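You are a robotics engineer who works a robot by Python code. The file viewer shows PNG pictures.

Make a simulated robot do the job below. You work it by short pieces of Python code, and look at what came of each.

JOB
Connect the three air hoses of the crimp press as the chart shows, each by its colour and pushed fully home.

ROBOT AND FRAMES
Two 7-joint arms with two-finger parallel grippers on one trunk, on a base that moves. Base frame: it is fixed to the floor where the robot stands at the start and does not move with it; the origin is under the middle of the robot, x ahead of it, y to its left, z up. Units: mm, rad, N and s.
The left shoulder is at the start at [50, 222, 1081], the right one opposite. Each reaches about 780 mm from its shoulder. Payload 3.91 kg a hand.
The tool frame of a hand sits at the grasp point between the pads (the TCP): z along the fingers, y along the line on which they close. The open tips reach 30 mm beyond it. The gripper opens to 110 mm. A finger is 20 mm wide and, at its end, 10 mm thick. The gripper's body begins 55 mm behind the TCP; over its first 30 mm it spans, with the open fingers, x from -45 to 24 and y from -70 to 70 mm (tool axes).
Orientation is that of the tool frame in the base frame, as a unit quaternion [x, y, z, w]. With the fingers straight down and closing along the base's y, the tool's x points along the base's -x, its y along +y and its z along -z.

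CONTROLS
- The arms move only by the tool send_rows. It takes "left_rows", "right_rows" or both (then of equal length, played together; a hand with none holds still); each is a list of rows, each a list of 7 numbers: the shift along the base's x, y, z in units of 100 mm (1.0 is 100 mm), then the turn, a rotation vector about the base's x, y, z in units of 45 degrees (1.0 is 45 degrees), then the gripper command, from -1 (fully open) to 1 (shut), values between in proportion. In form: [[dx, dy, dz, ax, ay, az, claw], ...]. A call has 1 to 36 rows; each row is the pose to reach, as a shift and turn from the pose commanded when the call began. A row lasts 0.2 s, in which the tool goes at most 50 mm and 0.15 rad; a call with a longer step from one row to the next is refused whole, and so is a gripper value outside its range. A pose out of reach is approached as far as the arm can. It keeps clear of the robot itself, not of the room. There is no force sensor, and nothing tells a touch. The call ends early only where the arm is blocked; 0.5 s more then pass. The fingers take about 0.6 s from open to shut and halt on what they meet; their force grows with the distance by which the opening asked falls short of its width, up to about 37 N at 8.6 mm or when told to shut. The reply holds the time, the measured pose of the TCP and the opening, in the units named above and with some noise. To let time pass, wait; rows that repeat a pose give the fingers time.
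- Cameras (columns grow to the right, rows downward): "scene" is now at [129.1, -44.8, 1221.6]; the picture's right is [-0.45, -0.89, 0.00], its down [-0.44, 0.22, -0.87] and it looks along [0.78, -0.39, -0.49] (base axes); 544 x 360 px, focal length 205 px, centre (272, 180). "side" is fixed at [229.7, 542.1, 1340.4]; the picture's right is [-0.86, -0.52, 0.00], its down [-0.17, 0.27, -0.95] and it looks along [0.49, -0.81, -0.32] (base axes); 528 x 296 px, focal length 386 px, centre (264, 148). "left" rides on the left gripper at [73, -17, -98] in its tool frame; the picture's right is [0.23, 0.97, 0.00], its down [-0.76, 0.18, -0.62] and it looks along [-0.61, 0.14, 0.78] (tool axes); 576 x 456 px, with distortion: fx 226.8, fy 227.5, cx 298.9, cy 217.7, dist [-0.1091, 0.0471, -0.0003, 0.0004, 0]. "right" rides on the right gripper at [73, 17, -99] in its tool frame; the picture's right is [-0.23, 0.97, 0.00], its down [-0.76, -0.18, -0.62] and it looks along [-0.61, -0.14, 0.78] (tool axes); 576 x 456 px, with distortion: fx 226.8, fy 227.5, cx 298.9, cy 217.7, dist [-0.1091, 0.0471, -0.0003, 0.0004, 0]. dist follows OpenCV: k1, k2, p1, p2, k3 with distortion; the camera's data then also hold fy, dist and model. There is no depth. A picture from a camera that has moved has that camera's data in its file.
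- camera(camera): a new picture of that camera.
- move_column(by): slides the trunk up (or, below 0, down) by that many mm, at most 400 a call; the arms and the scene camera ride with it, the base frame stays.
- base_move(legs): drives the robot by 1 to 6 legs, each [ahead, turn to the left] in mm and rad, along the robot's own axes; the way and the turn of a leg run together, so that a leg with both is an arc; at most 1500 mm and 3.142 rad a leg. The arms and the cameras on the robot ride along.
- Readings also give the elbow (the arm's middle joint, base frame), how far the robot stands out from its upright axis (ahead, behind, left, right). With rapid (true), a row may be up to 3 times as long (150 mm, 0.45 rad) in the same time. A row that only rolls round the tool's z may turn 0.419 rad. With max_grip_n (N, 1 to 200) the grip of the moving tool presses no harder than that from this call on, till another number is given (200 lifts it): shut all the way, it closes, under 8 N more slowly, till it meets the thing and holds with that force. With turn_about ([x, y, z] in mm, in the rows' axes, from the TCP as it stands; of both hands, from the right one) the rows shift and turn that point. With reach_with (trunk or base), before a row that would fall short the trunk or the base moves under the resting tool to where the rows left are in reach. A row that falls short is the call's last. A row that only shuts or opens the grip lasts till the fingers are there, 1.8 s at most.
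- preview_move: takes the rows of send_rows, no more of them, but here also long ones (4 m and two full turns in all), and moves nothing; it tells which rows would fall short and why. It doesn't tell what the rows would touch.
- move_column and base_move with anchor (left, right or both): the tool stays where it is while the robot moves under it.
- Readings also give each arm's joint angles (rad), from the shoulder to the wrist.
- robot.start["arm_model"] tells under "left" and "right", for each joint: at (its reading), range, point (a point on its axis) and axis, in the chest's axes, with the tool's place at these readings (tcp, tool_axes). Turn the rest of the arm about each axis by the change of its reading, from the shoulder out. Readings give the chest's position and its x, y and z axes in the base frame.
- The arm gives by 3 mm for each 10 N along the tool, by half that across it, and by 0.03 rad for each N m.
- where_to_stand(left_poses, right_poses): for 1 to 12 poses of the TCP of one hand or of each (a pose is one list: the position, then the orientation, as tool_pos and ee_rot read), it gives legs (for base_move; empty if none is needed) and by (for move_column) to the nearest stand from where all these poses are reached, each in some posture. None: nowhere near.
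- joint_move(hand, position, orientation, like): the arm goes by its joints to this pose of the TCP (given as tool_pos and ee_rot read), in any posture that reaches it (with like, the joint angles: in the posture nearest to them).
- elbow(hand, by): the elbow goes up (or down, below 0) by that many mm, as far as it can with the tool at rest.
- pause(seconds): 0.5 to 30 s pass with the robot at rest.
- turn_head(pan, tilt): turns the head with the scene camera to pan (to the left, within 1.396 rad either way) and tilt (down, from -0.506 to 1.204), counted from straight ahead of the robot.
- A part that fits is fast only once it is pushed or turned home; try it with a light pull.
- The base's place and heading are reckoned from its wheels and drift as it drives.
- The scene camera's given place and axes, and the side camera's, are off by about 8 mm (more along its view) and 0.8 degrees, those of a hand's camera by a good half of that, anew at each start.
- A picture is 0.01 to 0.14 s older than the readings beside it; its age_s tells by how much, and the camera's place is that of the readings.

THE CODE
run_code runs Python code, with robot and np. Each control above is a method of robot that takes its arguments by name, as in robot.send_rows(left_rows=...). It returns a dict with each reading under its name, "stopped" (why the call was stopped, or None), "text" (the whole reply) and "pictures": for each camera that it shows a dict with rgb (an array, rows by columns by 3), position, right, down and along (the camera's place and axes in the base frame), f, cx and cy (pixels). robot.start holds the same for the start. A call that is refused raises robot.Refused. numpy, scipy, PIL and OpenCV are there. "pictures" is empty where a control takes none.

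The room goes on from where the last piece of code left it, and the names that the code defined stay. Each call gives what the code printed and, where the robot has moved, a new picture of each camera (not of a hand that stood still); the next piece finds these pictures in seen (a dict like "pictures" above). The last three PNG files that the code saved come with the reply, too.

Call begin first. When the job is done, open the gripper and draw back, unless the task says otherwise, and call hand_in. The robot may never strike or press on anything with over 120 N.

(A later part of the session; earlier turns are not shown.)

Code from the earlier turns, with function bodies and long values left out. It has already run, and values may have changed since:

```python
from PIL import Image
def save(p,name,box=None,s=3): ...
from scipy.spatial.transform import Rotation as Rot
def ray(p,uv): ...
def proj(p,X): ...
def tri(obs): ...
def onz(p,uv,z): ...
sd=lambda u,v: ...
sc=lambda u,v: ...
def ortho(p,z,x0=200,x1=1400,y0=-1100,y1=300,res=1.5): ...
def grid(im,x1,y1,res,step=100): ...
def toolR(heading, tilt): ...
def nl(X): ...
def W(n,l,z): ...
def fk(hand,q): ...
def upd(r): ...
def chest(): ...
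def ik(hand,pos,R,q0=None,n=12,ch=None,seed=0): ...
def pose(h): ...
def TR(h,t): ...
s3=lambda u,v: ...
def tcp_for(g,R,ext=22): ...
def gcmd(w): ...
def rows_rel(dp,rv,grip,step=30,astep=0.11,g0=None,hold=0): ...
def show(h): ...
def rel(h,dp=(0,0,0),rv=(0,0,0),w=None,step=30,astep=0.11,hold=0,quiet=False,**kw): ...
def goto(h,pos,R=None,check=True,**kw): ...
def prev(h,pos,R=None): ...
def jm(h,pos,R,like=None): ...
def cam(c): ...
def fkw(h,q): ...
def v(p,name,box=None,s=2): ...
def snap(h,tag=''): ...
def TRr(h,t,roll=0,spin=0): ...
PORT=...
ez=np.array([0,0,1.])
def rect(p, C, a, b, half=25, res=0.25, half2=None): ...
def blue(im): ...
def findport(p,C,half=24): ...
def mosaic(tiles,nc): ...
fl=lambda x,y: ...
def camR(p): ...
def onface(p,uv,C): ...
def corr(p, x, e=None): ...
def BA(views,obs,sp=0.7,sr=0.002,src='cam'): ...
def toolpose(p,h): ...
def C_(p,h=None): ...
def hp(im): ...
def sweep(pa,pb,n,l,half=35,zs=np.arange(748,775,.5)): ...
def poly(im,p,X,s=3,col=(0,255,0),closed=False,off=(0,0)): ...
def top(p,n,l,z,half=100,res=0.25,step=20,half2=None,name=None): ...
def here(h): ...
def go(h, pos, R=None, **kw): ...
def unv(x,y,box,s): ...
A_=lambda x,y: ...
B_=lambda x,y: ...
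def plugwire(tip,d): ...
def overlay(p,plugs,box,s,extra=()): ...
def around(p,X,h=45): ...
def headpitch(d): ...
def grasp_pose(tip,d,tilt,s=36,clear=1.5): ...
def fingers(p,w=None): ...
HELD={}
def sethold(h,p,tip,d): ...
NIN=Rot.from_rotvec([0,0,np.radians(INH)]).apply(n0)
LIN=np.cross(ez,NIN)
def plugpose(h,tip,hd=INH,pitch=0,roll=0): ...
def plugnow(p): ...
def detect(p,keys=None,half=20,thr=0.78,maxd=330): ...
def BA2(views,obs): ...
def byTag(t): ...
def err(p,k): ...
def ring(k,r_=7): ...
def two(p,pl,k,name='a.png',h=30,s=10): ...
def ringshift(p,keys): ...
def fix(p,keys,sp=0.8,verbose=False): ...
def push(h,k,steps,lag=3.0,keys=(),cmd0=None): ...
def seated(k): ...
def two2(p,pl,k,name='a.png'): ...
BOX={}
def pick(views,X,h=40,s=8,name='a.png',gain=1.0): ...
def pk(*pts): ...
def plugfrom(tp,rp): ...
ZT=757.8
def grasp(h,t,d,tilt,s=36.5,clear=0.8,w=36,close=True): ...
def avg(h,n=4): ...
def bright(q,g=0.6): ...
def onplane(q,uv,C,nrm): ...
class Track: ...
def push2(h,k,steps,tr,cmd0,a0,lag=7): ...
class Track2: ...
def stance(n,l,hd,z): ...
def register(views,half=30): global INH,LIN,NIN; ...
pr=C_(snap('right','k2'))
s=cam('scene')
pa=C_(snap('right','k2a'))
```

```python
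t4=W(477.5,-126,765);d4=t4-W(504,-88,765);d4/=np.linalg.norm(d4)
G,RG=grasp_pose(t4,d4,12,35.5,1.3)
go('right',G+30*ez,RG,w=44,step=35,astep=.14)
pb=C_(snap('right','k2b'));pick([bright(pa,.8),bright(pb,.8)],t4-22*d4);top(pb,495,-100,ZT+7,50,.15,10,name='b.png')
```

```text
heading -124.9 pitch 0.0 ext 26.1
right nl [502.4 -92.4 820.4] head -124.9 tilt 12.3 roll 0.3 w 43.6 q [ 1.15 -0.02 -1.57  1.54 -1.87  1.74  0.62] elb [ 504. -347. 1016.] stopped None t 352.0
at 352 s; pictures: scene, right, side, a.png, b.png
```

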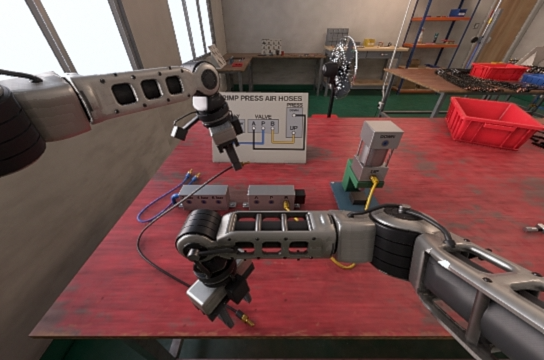

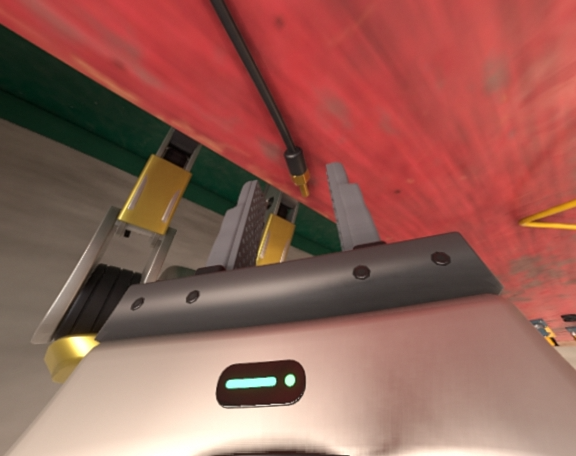

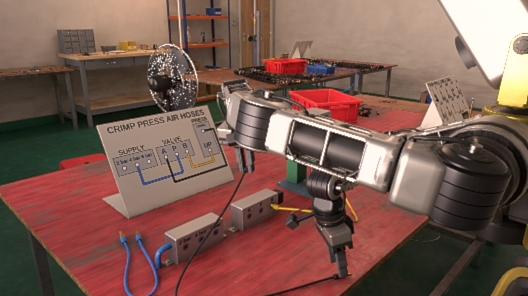

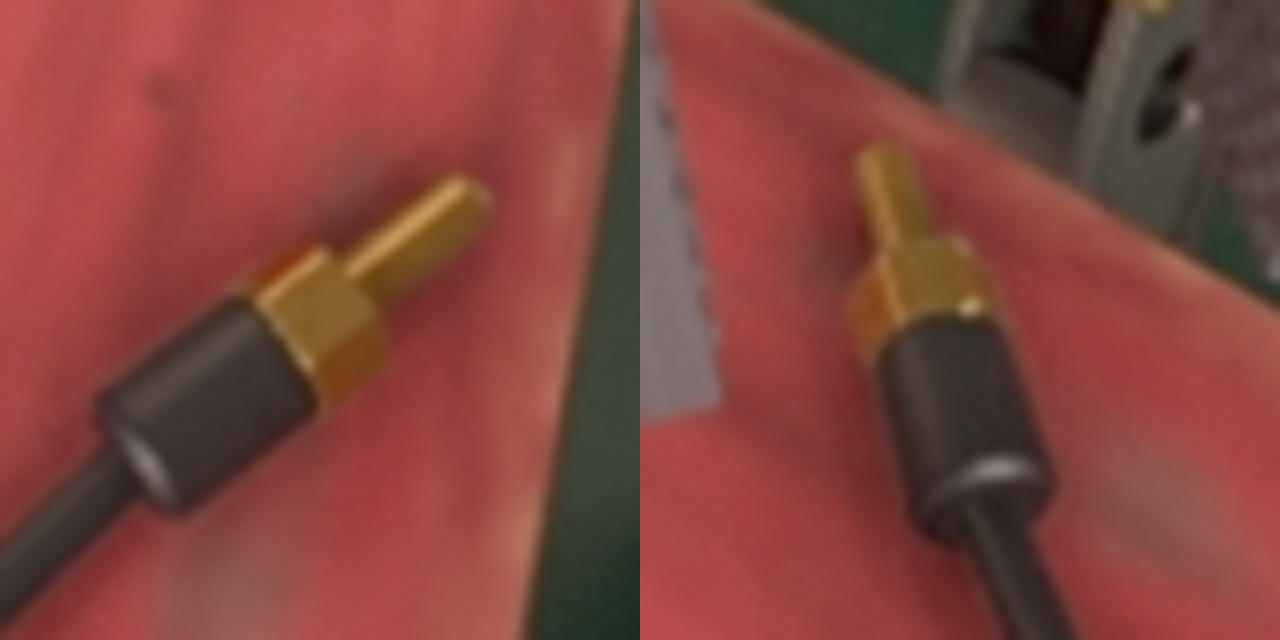

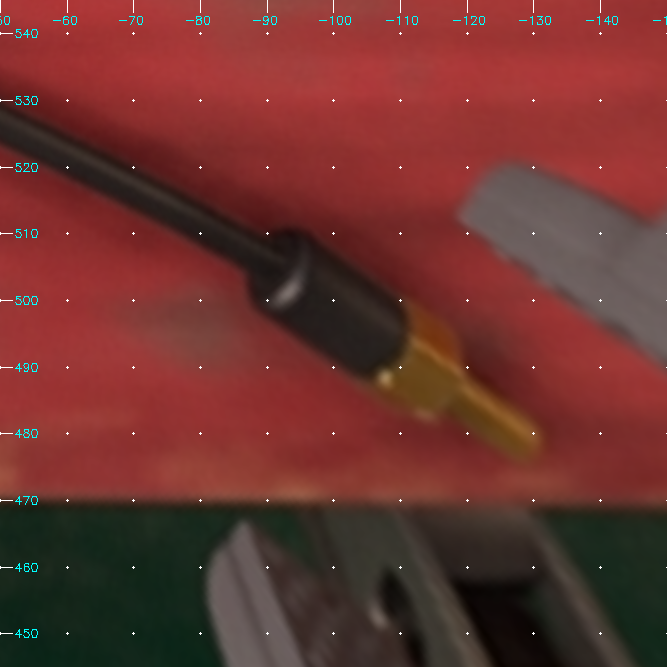

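```python
t4,d4=plugfrom([(476,192),(882,160)],[(130,462),(990,503)])
p=grasp('right',t4,d4,13,s=35.5,clear=1.5,w=40)
```

```text
[ 477.68  -127.995  763.368] [1.4 1.4]
[503.904 -90.022 764.461] [1.476 1.476]
len 46.161305573183064 (np.float64(-124.62874316501768), np.float64(-1.356744433266139))
heading -124.6 pitch -1.4 ext 27.3
right nl [501.3 -93.2 811.9] head -124.8 tilt 12.8 roll 0.0 w 39.9 q [ 1.14 -0.02 -1.58  1.52 -1.87  1.74  0.6 ] elb [ 501. -344. 1013.] stopped None t 353.0
right nl [501.8 -93.6 790.8] head -124.4 tilt 13.1 roll -0.2 w 39.9 q [ 1.11 -0.02 -1.61  1.48 -1.9   1.7   0.56] elb [ 496. -344. 1007.] stopped None t 353.9
pos err [0.919 0.649 1.365] [0.108 0.199 0.277]
right nl [502.3 -92.3 792.4] head -124.5 tilt 13.3 roll 0.1 w 13.4 q [ 1.12 -0.03 -1.61  1.48 -1.9   1.7   0.57] elb [ 499. -343. 1005.] stopped None t 356.1
in tool [-35.576  -1.265  36.618] [-0.968 -0.006  0.251]
rel tilt 14.549077759342898
at 357 s; pictures: scene, right, side, a.png
```

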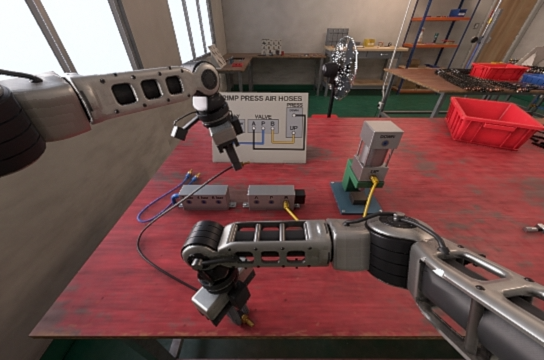

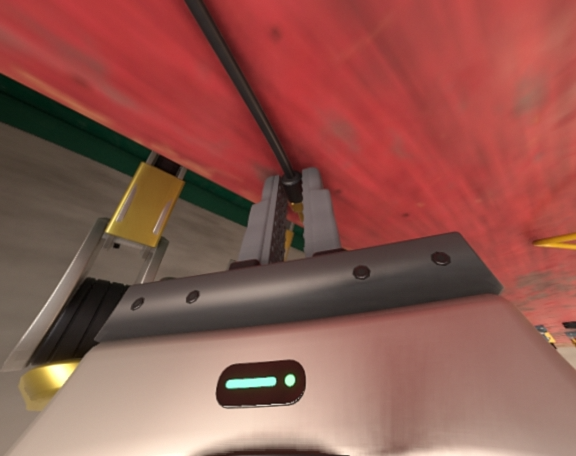

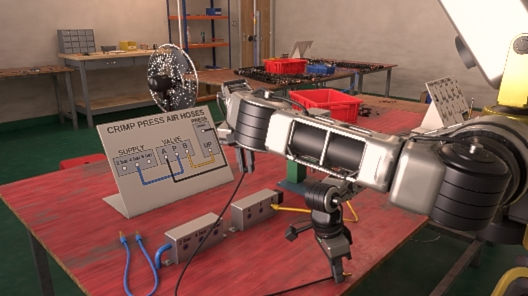

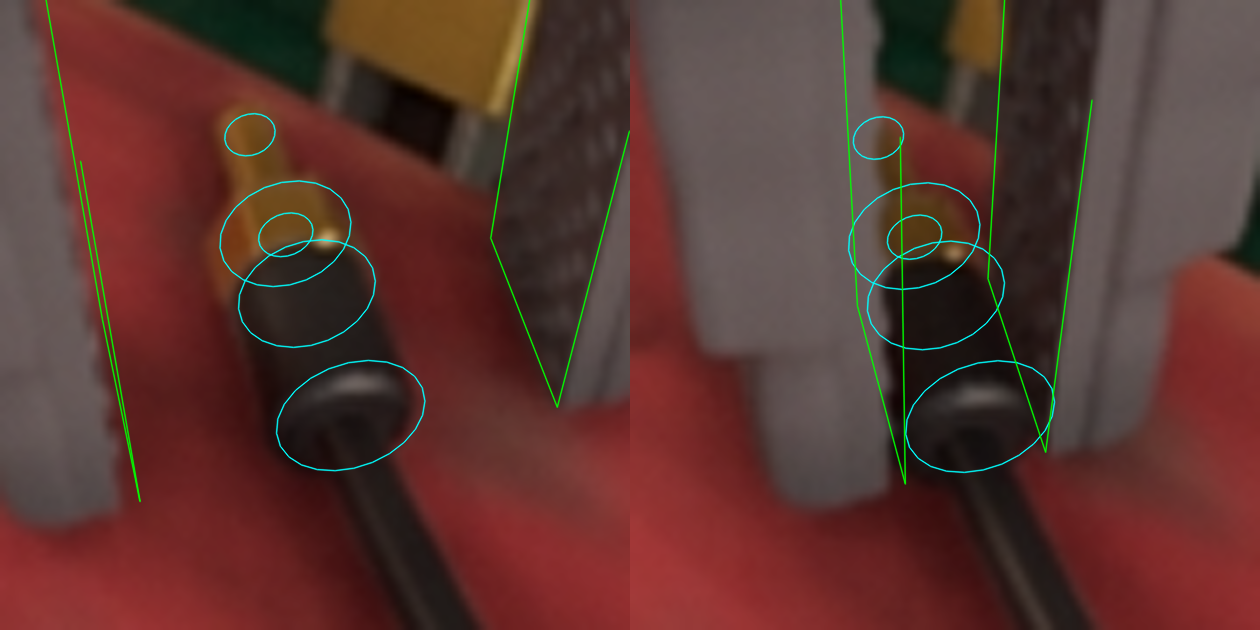

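```python
rel('right',[0,0,40],step=15,quiet=True)
go('right',W(600,-300,920),TR(-60,15),step=25,astep=.08)
go('left',*plugpose('left',PORT['A']-70*NIN+70*ez),step=20,astep=.08)
s1=cam('scene')
go('right',W(735,-300,875),TR(42,30),step=25,astep=.08)
go('left',*plugpose('left',PORT['A']-25*NIN),step=12)
pl=fix(C_(snap('left','preA')),['6','P','4'],verbose=True);err(pl,'A')
pr=fix(C_(snap('right','obsA')),['A','P','6'],verbose=True)
two(bright(pl,.8),bright(pr,.8),'A',h=38,s=8) if False else None
def two(p,po,k,name='a.png',back=10):
    a=overlay(p,[plugnow(p)],around(p,PORT[k]-back*NIN,50),6,[ring(kk) for kk in PORT if np.linalg.norm(PORT[kk]-PORT[k])<60])
    bx=around(po,PORT[k]-back*NIN,30);BOX[0]=(po,bx,10)
    Image.fromarray(np.hstack([a,overlay(po,[plugnow(p)],bx,10,[ring(k)]),overlay(po,[],bx,10)])).save(name)
two(bright(pl,.8),bright(pr,.8),'A',back=28)
```

```text
right nl [ 601.1 -301.6  919.8] head -60.0 tilt 14.9 roll -0.1 w 13.4 q [ 1.55  0.63 -1.65  1.94 -1.8   1.68 -0.78] elb [ 486. -533. 1129.] stopped None t 361.0
left nl [ 703.9 -116.5  894.4] head -0.8 tilt 13.7 roll -0.0 w 13.6 q [ 1.77  0.2  -2.04  1.42  1.6  -1.09  1.2 ] elb [ 520.  118. 1183.] stopped None t 364.6
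right nl [ 735.7 -296.2  875.3] head 41.9 tilt 30.5 roll -0.1 w 13.5 q [ 1.5   0.74 -1.77  1.58 -1.71  0.8  -2.98] elb [ 463. -558. 1111.] stopped None t 369.6
left nl [ 748.  -116.3  824.6] head -0.8 tilt 13.7 roll -0.0 w 13.6 q [ 1.57  0.1  -2.04  1.08  1.58 -1.02  1.02] elb [ 528.   86. 1120.] stopped None t 371.7
fix ['6', 'P', '4'] [ 1.    -0.593 -1.129]
tip-port: along -24.77 left 0.81 up -0.81 | head -0.78 pitch -0.11
fix ['A', 'P'] [ 0.881 -0.255  0.458]
at 373 s; pictures: scene, right, left, side, a.png
```

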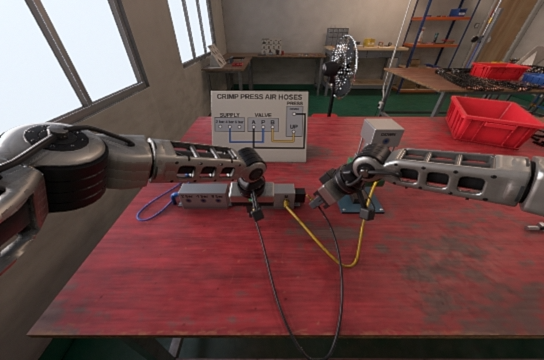

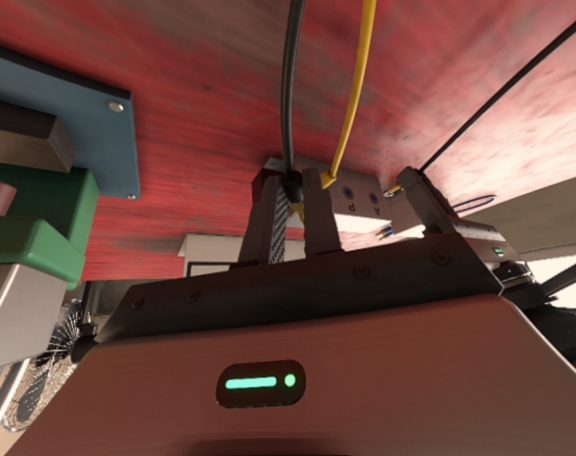

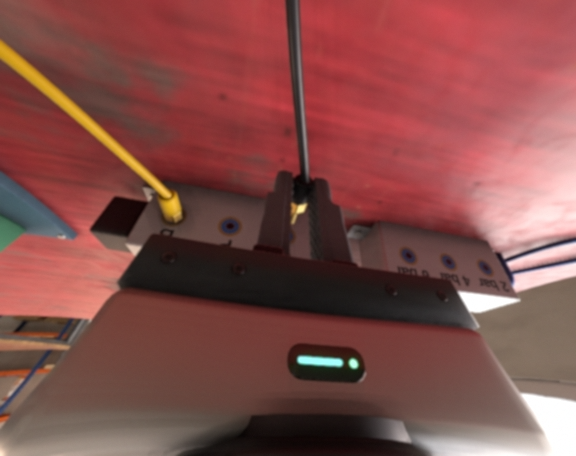

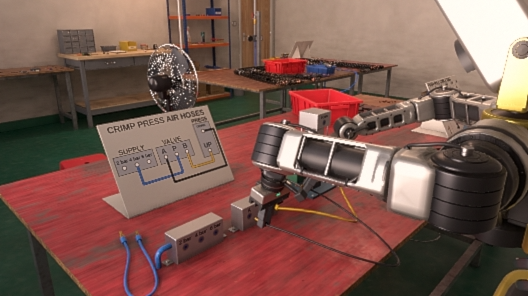

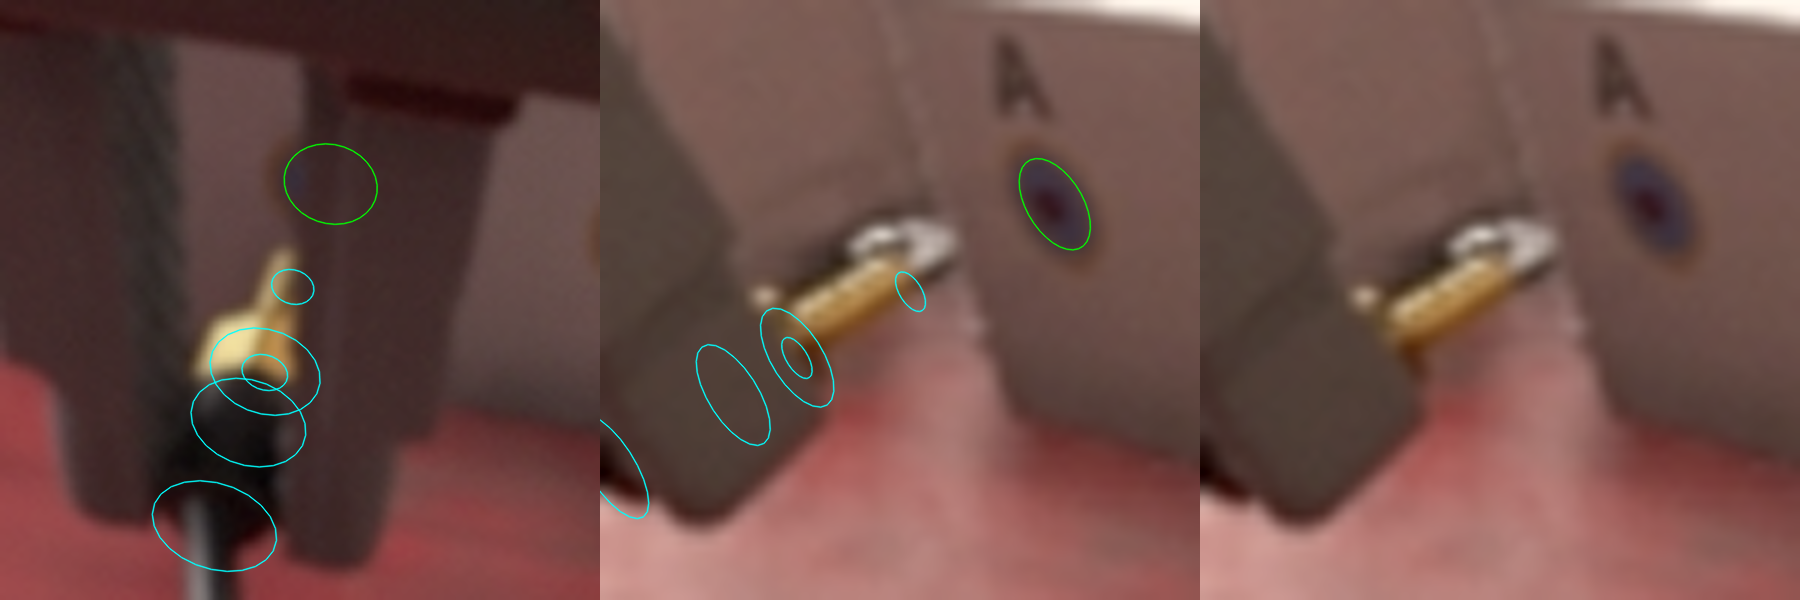

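```python
def refit(p,po,k,back,own,oth,oth2=None):
    b1=around(p,PORT[k]-back*NIN,50);b2=around(po,PORT[k]-back*NIN,30)
    X,e=tri([(p,unv(*own,b1,6)),(po,unv(oth[0]-600,oth[1],b2,10))])
    tt0,dd=HELD[p['h']];tt=p['R'].inv().apply(X-p['T']);print('old',tt0,'new',tt,'miss',e)
    if oth2:
        yv=p['R'].apply([0,1,0]);a=onplane(po,unv(oth[0]-600,oth[1],b2,10),X,yv);b=onplane(po,unv(oth2[0]-600,oth2[1],b2,10),X,yv)
        d_=p['R'].inv().apply(a-b);d_/=np.linalg.norm(d_);print('tilt old %.1f new %.1f'%(np.degrees(np.arctan2(dd[2],-dd[0])),np.degrees(np.arctan2(d_[2],-d_[0]))),np.linalg.norm(a-b))
    HELD[p['h']]=(tt,dd)
refit(pl,pr,'A',28,(291,263),(898,267),(790,335))
e=err(pl,'A')
rel('left',(-6-e[0])*NIN-e[1]*LIN-e[2]*ez,step=5,hold=1,quiet=True)
pl=fix(C_(snap('left','preA')),['6','P','4'],verbose=True);err(pl,'A')
pr=fix(C_(snap('right','obsA')),['A','P','6'],verbose=True)
two(bright(pl,.8),bright(pr,.8),'A')
```

```text
old [-33.243   0.     36.079] new [-33.888   0.447  32.27 ] miss [0.169 0.169]
tilt old 13.8 new 11.2 17.268098526092732
tip-port: along -25.04 left 1.25 up 3.05 | head -0.78 pitch -0.11
fix ['6', 'P', '4'] [ 0.884 -0.864  0.72 ]
tip-port: along -6.06 left -0.54 up 0.16 | head -0.86 pitch -0.09
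fix ['P'] [ 0.656 -0.238  0.562]
at 376 s; pictures: scene, left, side, a.png
```

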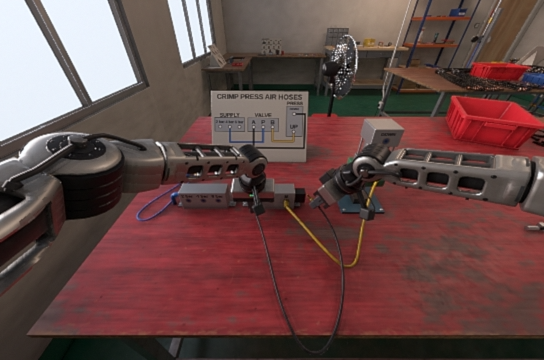

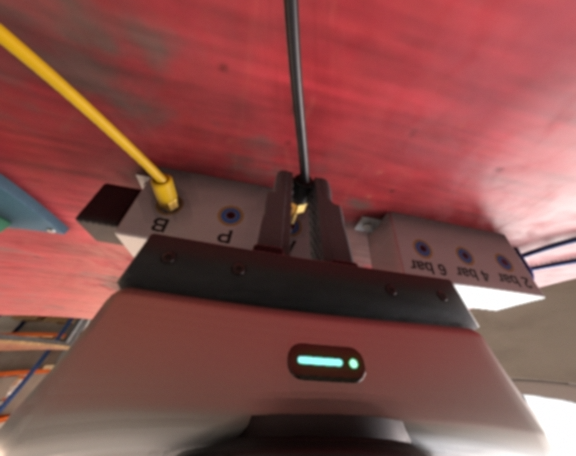

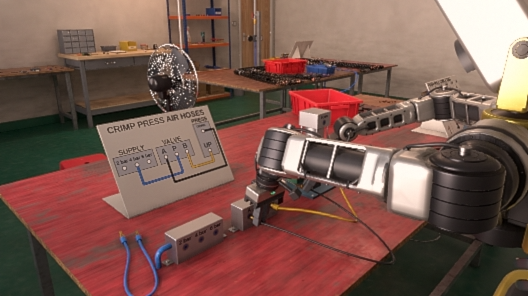

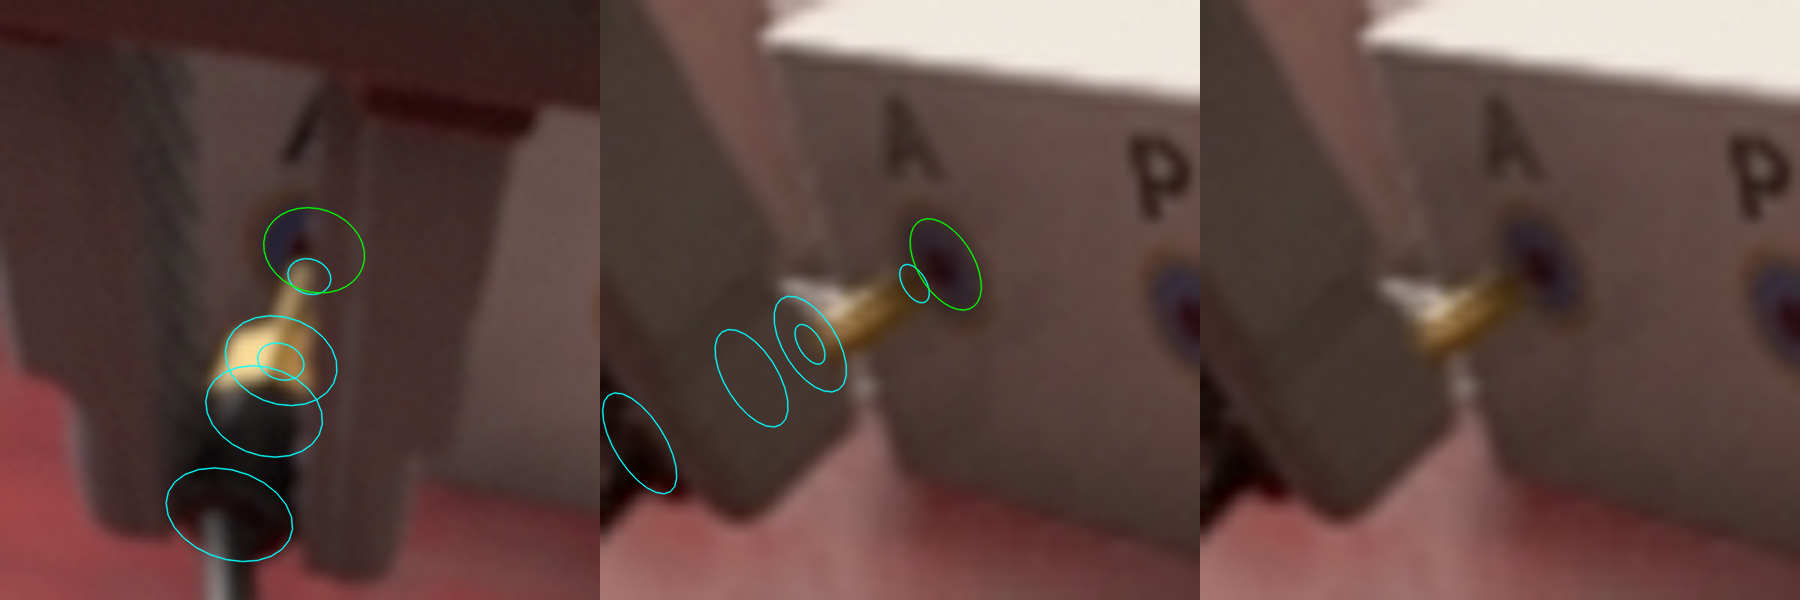

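```python
def turn_tip(h,p,rv,dp=np.zeros(3)):
    t,d=plugnow(p);Rr=Rot.from_rotvec(rv);tt,dd=HELD[h]
    return rel(h,Rr.apply(p['T']-t)+t-p['T']+dp,rv,hold=1,quiet=True)
turn_tip('left',pl,LIN*np.radians(1.5),0.3*LIN)
tt,dd=HELD['left'];HELD['left']=(tt,Rot.from_rotvec([0,-np.radians(1.5),0]).apply(dd));print(np.degrees(np.arctan2(HELD['left'][1][2],-HELD['left'][1][0])))
cmd=push('left','A',[4,3,3,3,3,3,3,3,2,2,2],lag=7.5,keys=['P','6','4','2'],cmd0=-6.0)
pl=fix(C_(snap('left','atA')),['6','P','4']);pr=fix(C_(snap('right','obsA')),['P'])
two(bright(pl,.8),bright(pr,.8),'A')
```

```text
12.253632244204947
tip-port: along -6.42 left -0.19 up 0.52 | head -0.79 pitch 0.18
cmd -2.0 w 13.6 tip-port: along -2.47 left 0.03 up 0.22 | head -0.79 pitch 0.13
cmd 1.0 w 13.6 tip-port: along 0.28 left 0.03 up 0.16 | head -0.73 pitch 0.05
cmd 4.0 w 13.6 tip-port: along 0.82 left 0.13 up 0.49 | head -0.43 pitch -0.15
cmd 7.0 w 13.6 tip-port: along 5.43 left 0.46 up 0.75 | head -0.56 pitch -0.04
cmd 10.0 w 13.6 tip-port: along 8.59 left 0.42 up 0.80 | head -0.52 pitch -0.13
cmd 13.0 w 13.6 tip-port: along 10.84 left 0.45 up 0.78 | head -0.47 pitch -0.22
cmd 16.0 w 13.6 tip-port: along 11.87 left 0.44 up 0.65 | head -0.46 pitch -0.37
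cmd 19.0 w 13.6 tip-port: along 13.09 left 0.37 up 0.64 | head -0.36 pitch -0.72
cmd 21.0 w 13.6 tip-port: along 16.81 left 0.30 up 0.54 | head -0.43 pitch -0.66
cmd 23.0 w 13.6 tip-port: along 16.95 left 0.34 up 0.65 | head -0.42 pitch -0.74
cmd 25.0 w 13.6 tip-port: along 17.01 left 0.28 up 0.62 | head -0.39 pitch -1.09
at 388 s; pictures: scene, left, side, b.png, a.png
```

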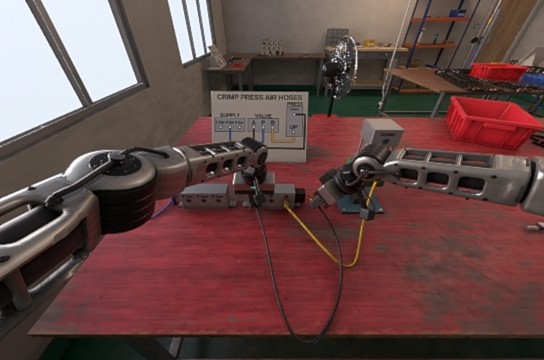

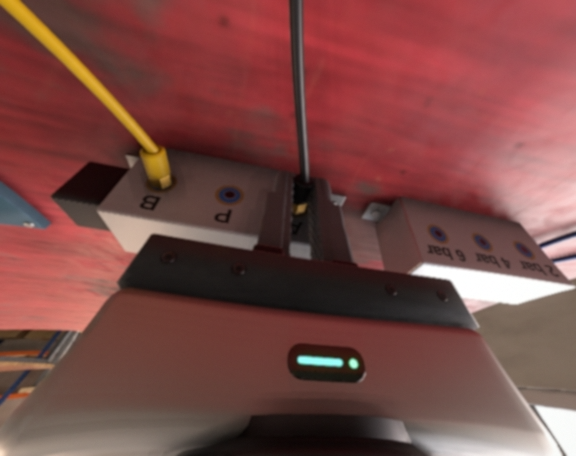

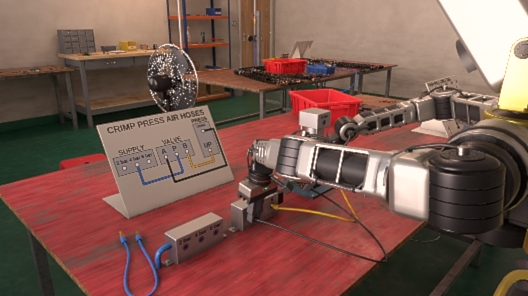

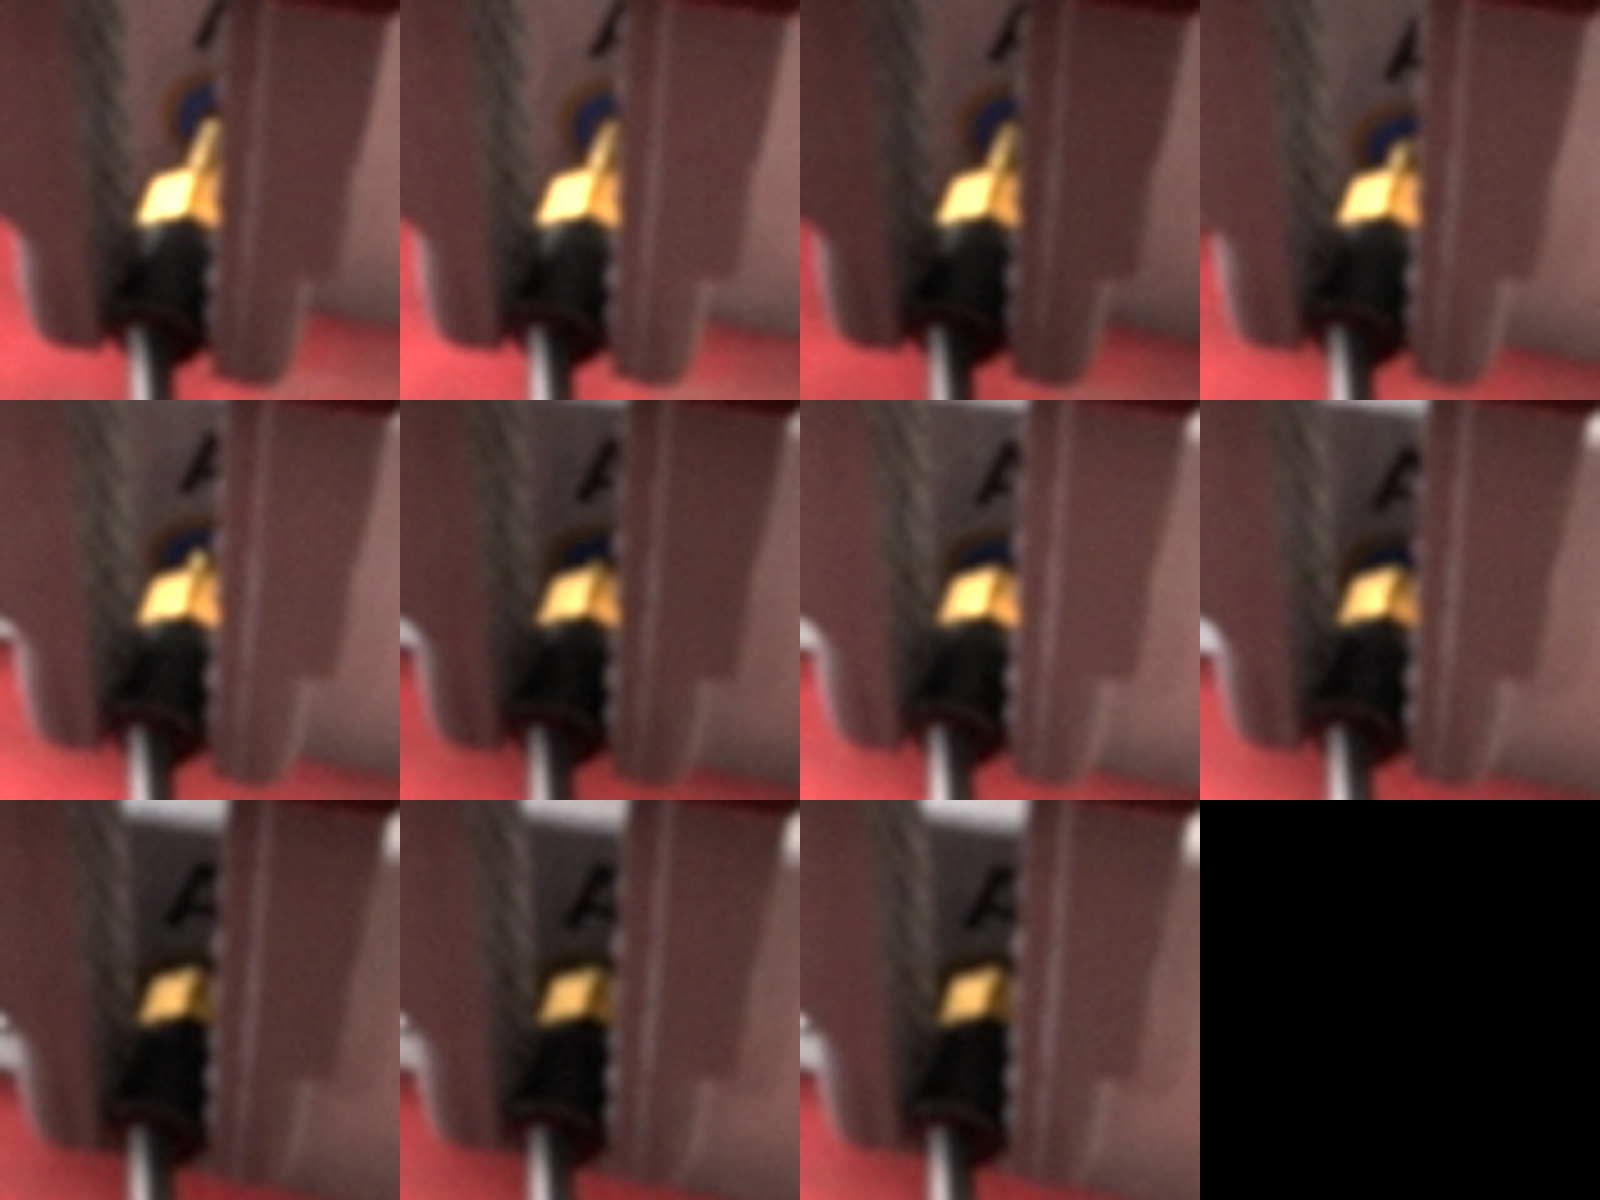

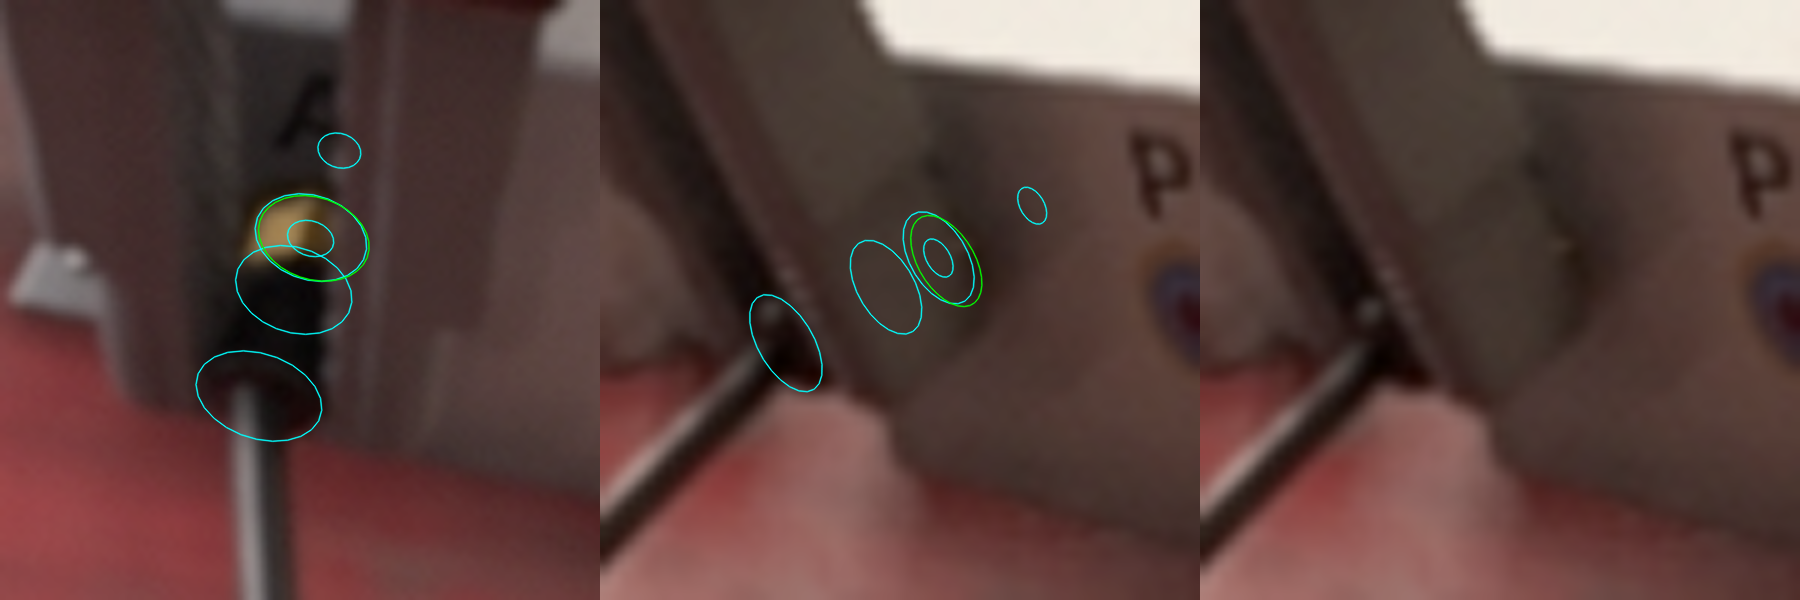

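```python
cmd=push('left','A',[-4,-4,-3,4.5],lag=99,keys=['P','6','4','2'],cmd0=cmd)
rel('left',-1.5*NIN,quiet=True,hold=1)
rel('left',w=30,hold=2)
rel('left',-15*NIN+50*ez,step=10)
pl=fix(C_(snap('left','doneA')),['6','P','4']);pr=C_(snap('right','doneA'))
two2(bright(pl,.7),bright(pr,.7),'A')
```

```text
tip-port: along 17.01 left 0.26 up 0.62 | head -0.40 pitch -1.15
cmd 21.0 w 13.6 tip-port: along 17.00 left 0.31 up 0.64 | head -0.46 pitch -0.64
cmd 17.0 w 13.6 tip-port: along 16.90 left 0.28 up 0.78 | head -0.51 pitch -0.01
cmd 14.0 w 13.6 tip-port: along 16.77 left 0.26 up 0.86 | head -0.62 pitch 0.33
cmd 18.5 w 13.6 tip-port: along 16.75 left 0.28 up 0.86 | head -0.55 pitch -0.05
left nl [ 792.4 -118.6  822.6] head -0.7 tilt 12.1 roll 0.1 w 30.5 q [ 1.46 -0.06 -1.98  0.63  1.69 -1.09  0.72] elb [ 523.   34. 1095.] stopped None t 392.6
left nl [ 776.8 -117.9  873. ] head -0.4 tilt 12.3 roll 0.3 w 30.5 q [ 1.59  0.05 -1.95  0.9   1.66 -1.15  0.85] elb [ 530.   69. 1135.] stopped None t 394.3
at 395 s; pictures: scene, left, side, b.png, a.png
```

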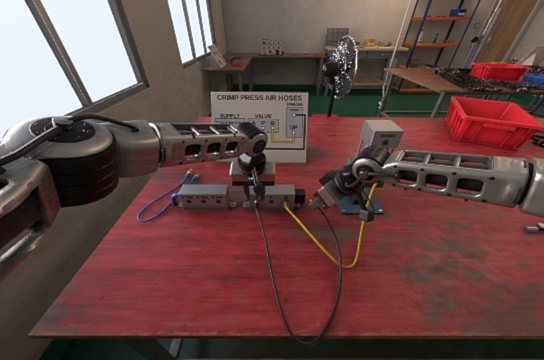

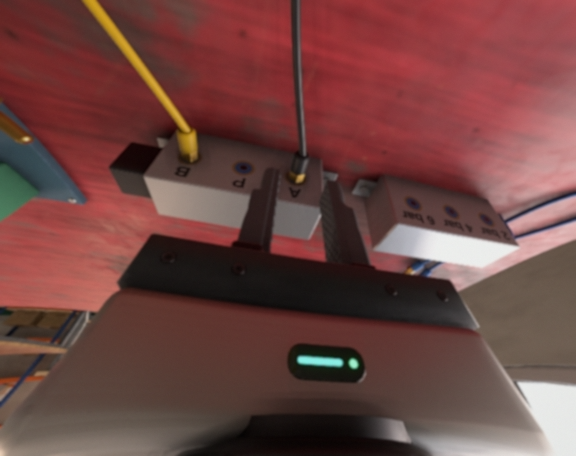

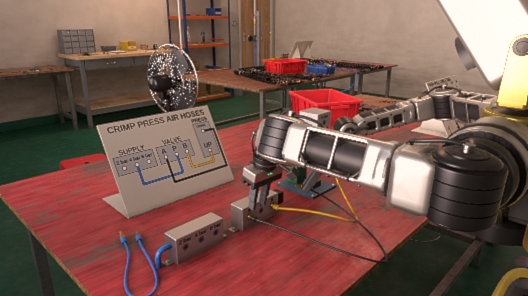

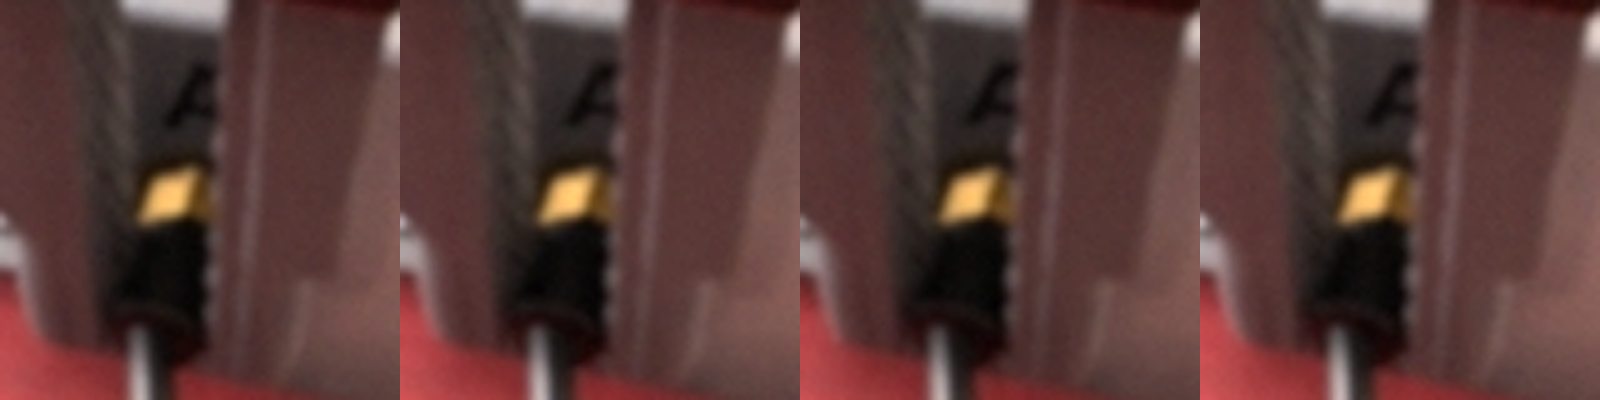

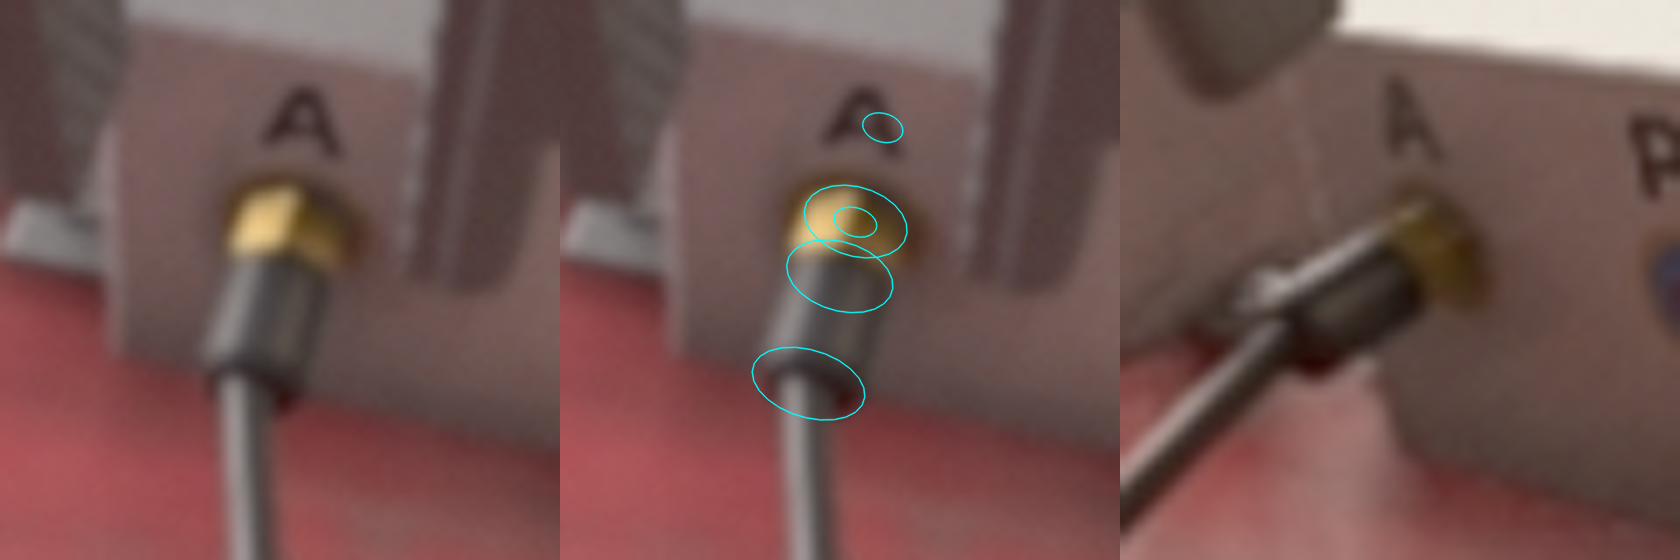

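```python
go('right',W(715,-320,1000),TR(15,20),step=20,astep=.08)
r=upd(robot.move_column(by=50))
go('right',*plugpose('right',PORT['DOWN']-60*NIN),step=20,astep=.08)
go('right',*plugpose('right',PORT['DOWN']-25*NIN),step=10)
go('left',W(740,-200,1020),TR(-40,30),step=25)
go('left',W(750,-315,1040),TR(-62,42),step=20)
pl=fix(C_(snap('left','obsD')),['DOWN'],verbose=True);pr=C_(snap('right','preD'));err(pr,'DOWN')
two(bright(pr,.8),bright(pl,.9),'DOWN',back=25)
```

```text
right nl [ 713.9 -318.2 1002. ] head 14.8 tilt 19.5 roll -0.3 w 13.4 q [ 1.78  0.72 -1.71  1.66 -1.63  1.3  -2.44] elb [ 466. -554. 1183.] stopped None t 397.1
right nl [ 707.1 -463.6 1037.2] head -0.7 tilt 14.6 roll -0.0 w 13.4 q [ 1.82  0.98 -1.78  1.59 -1.58  1.36 -2.52] elb [ 408. -610. 1218.] stopped None t 400.3
right nl [ 744.5 -464.3 1036.2] head -0.7 tilt 14.6 roll -0.0 w 13.4 q [ 1.79  0.87 -1.76  1.4  -1.56  1.35 -2.6 ] elb [ 436. -588. 1217.] stopped None t 401.4
left nl [ 739.  -200.6 1019.5] head -40.5 tilt 29.9 roll 0.3 w 30.5 q [ 1.79  0.17 -1.88  1.34  1.59 -0.89  0.51] elb [ 524.  103. 1238.] stopped None t 403.3
left nl [ 750.4 -314.6 1039.7] head -62.1 tilt 42.1 roll -0.1 w 30.5 q [ 1.64 -0.06 -1.68  0.98  1.74 -0.78 -0.07] elb [ 526.   33. 1195.] stopped None t 405.0
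tip-port: along -24.24 left 1.78 up -0.66 | head -0.45 pitch 0.10
at 406 s; pictures: scene, right, left, side, a.png
```

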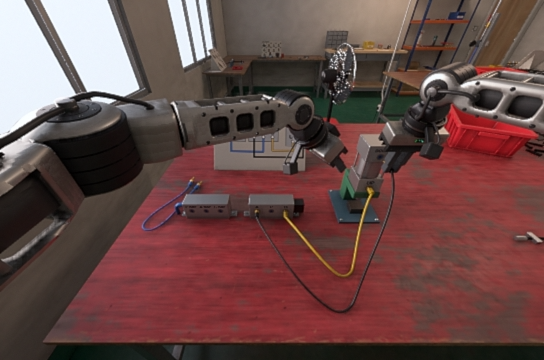

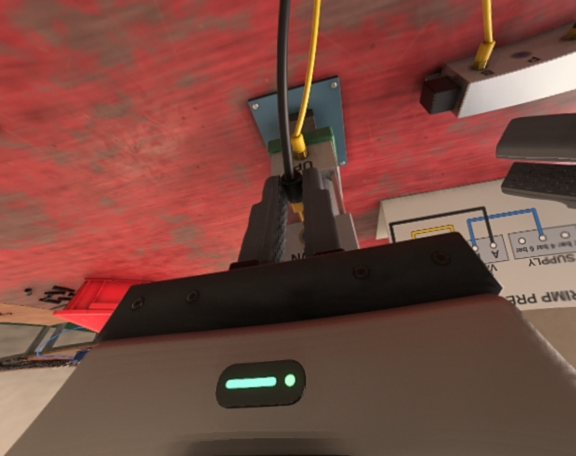

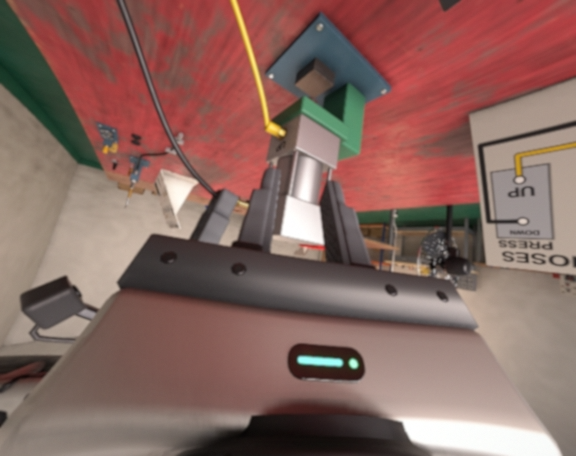

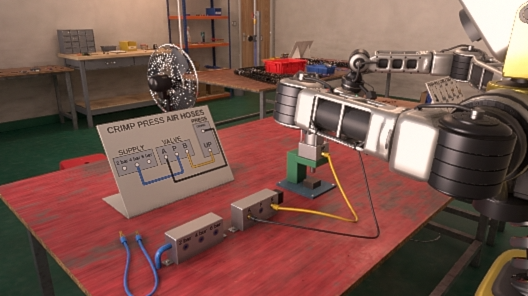

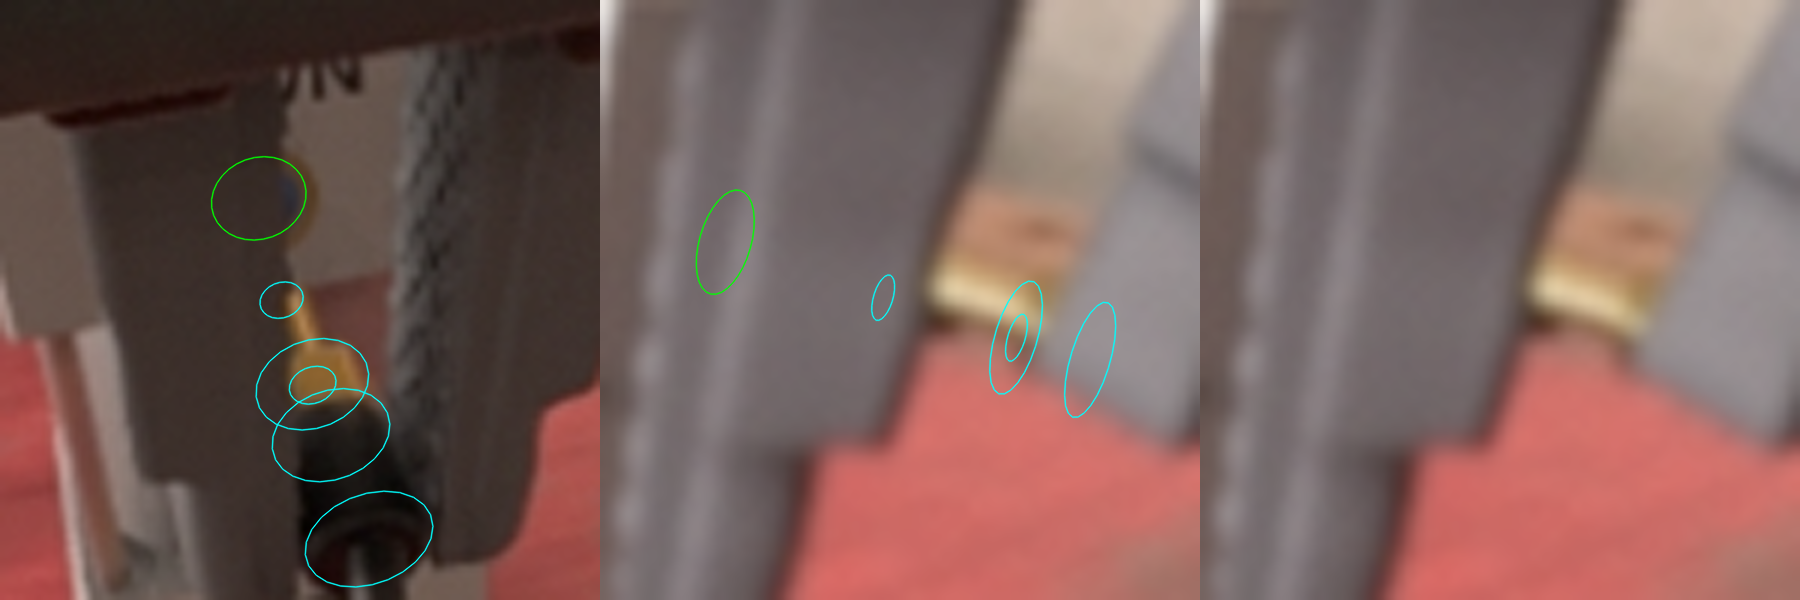

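```python
rel('left',w=110,hold=2)
pl=fix(avg('left'),['DOWN'],verbose=True);pr=avg('right');err(pr,'DOWN')
two(bright(pr,.7),bright(pl,1),'DOWN',back=22)
```

```text
left nl [ 750.8 -314.2 1040. ] head -62.0 tilt 42.0 roll -0.2 w 109.6 q [ 1.64 -0.06 -1.68  0.98  1.74 -0.78 -0.07] elb [ 526.   33. 1195.] stopped None t 407.1
fix ['DOWN'] [ 0.545  0.39  -0.458]
tip-port: along -24.24 left 1.77 up -0.64 | head -0.45 pitch 0.10
at 407 s; pictures: scene, left, side, a.png
```

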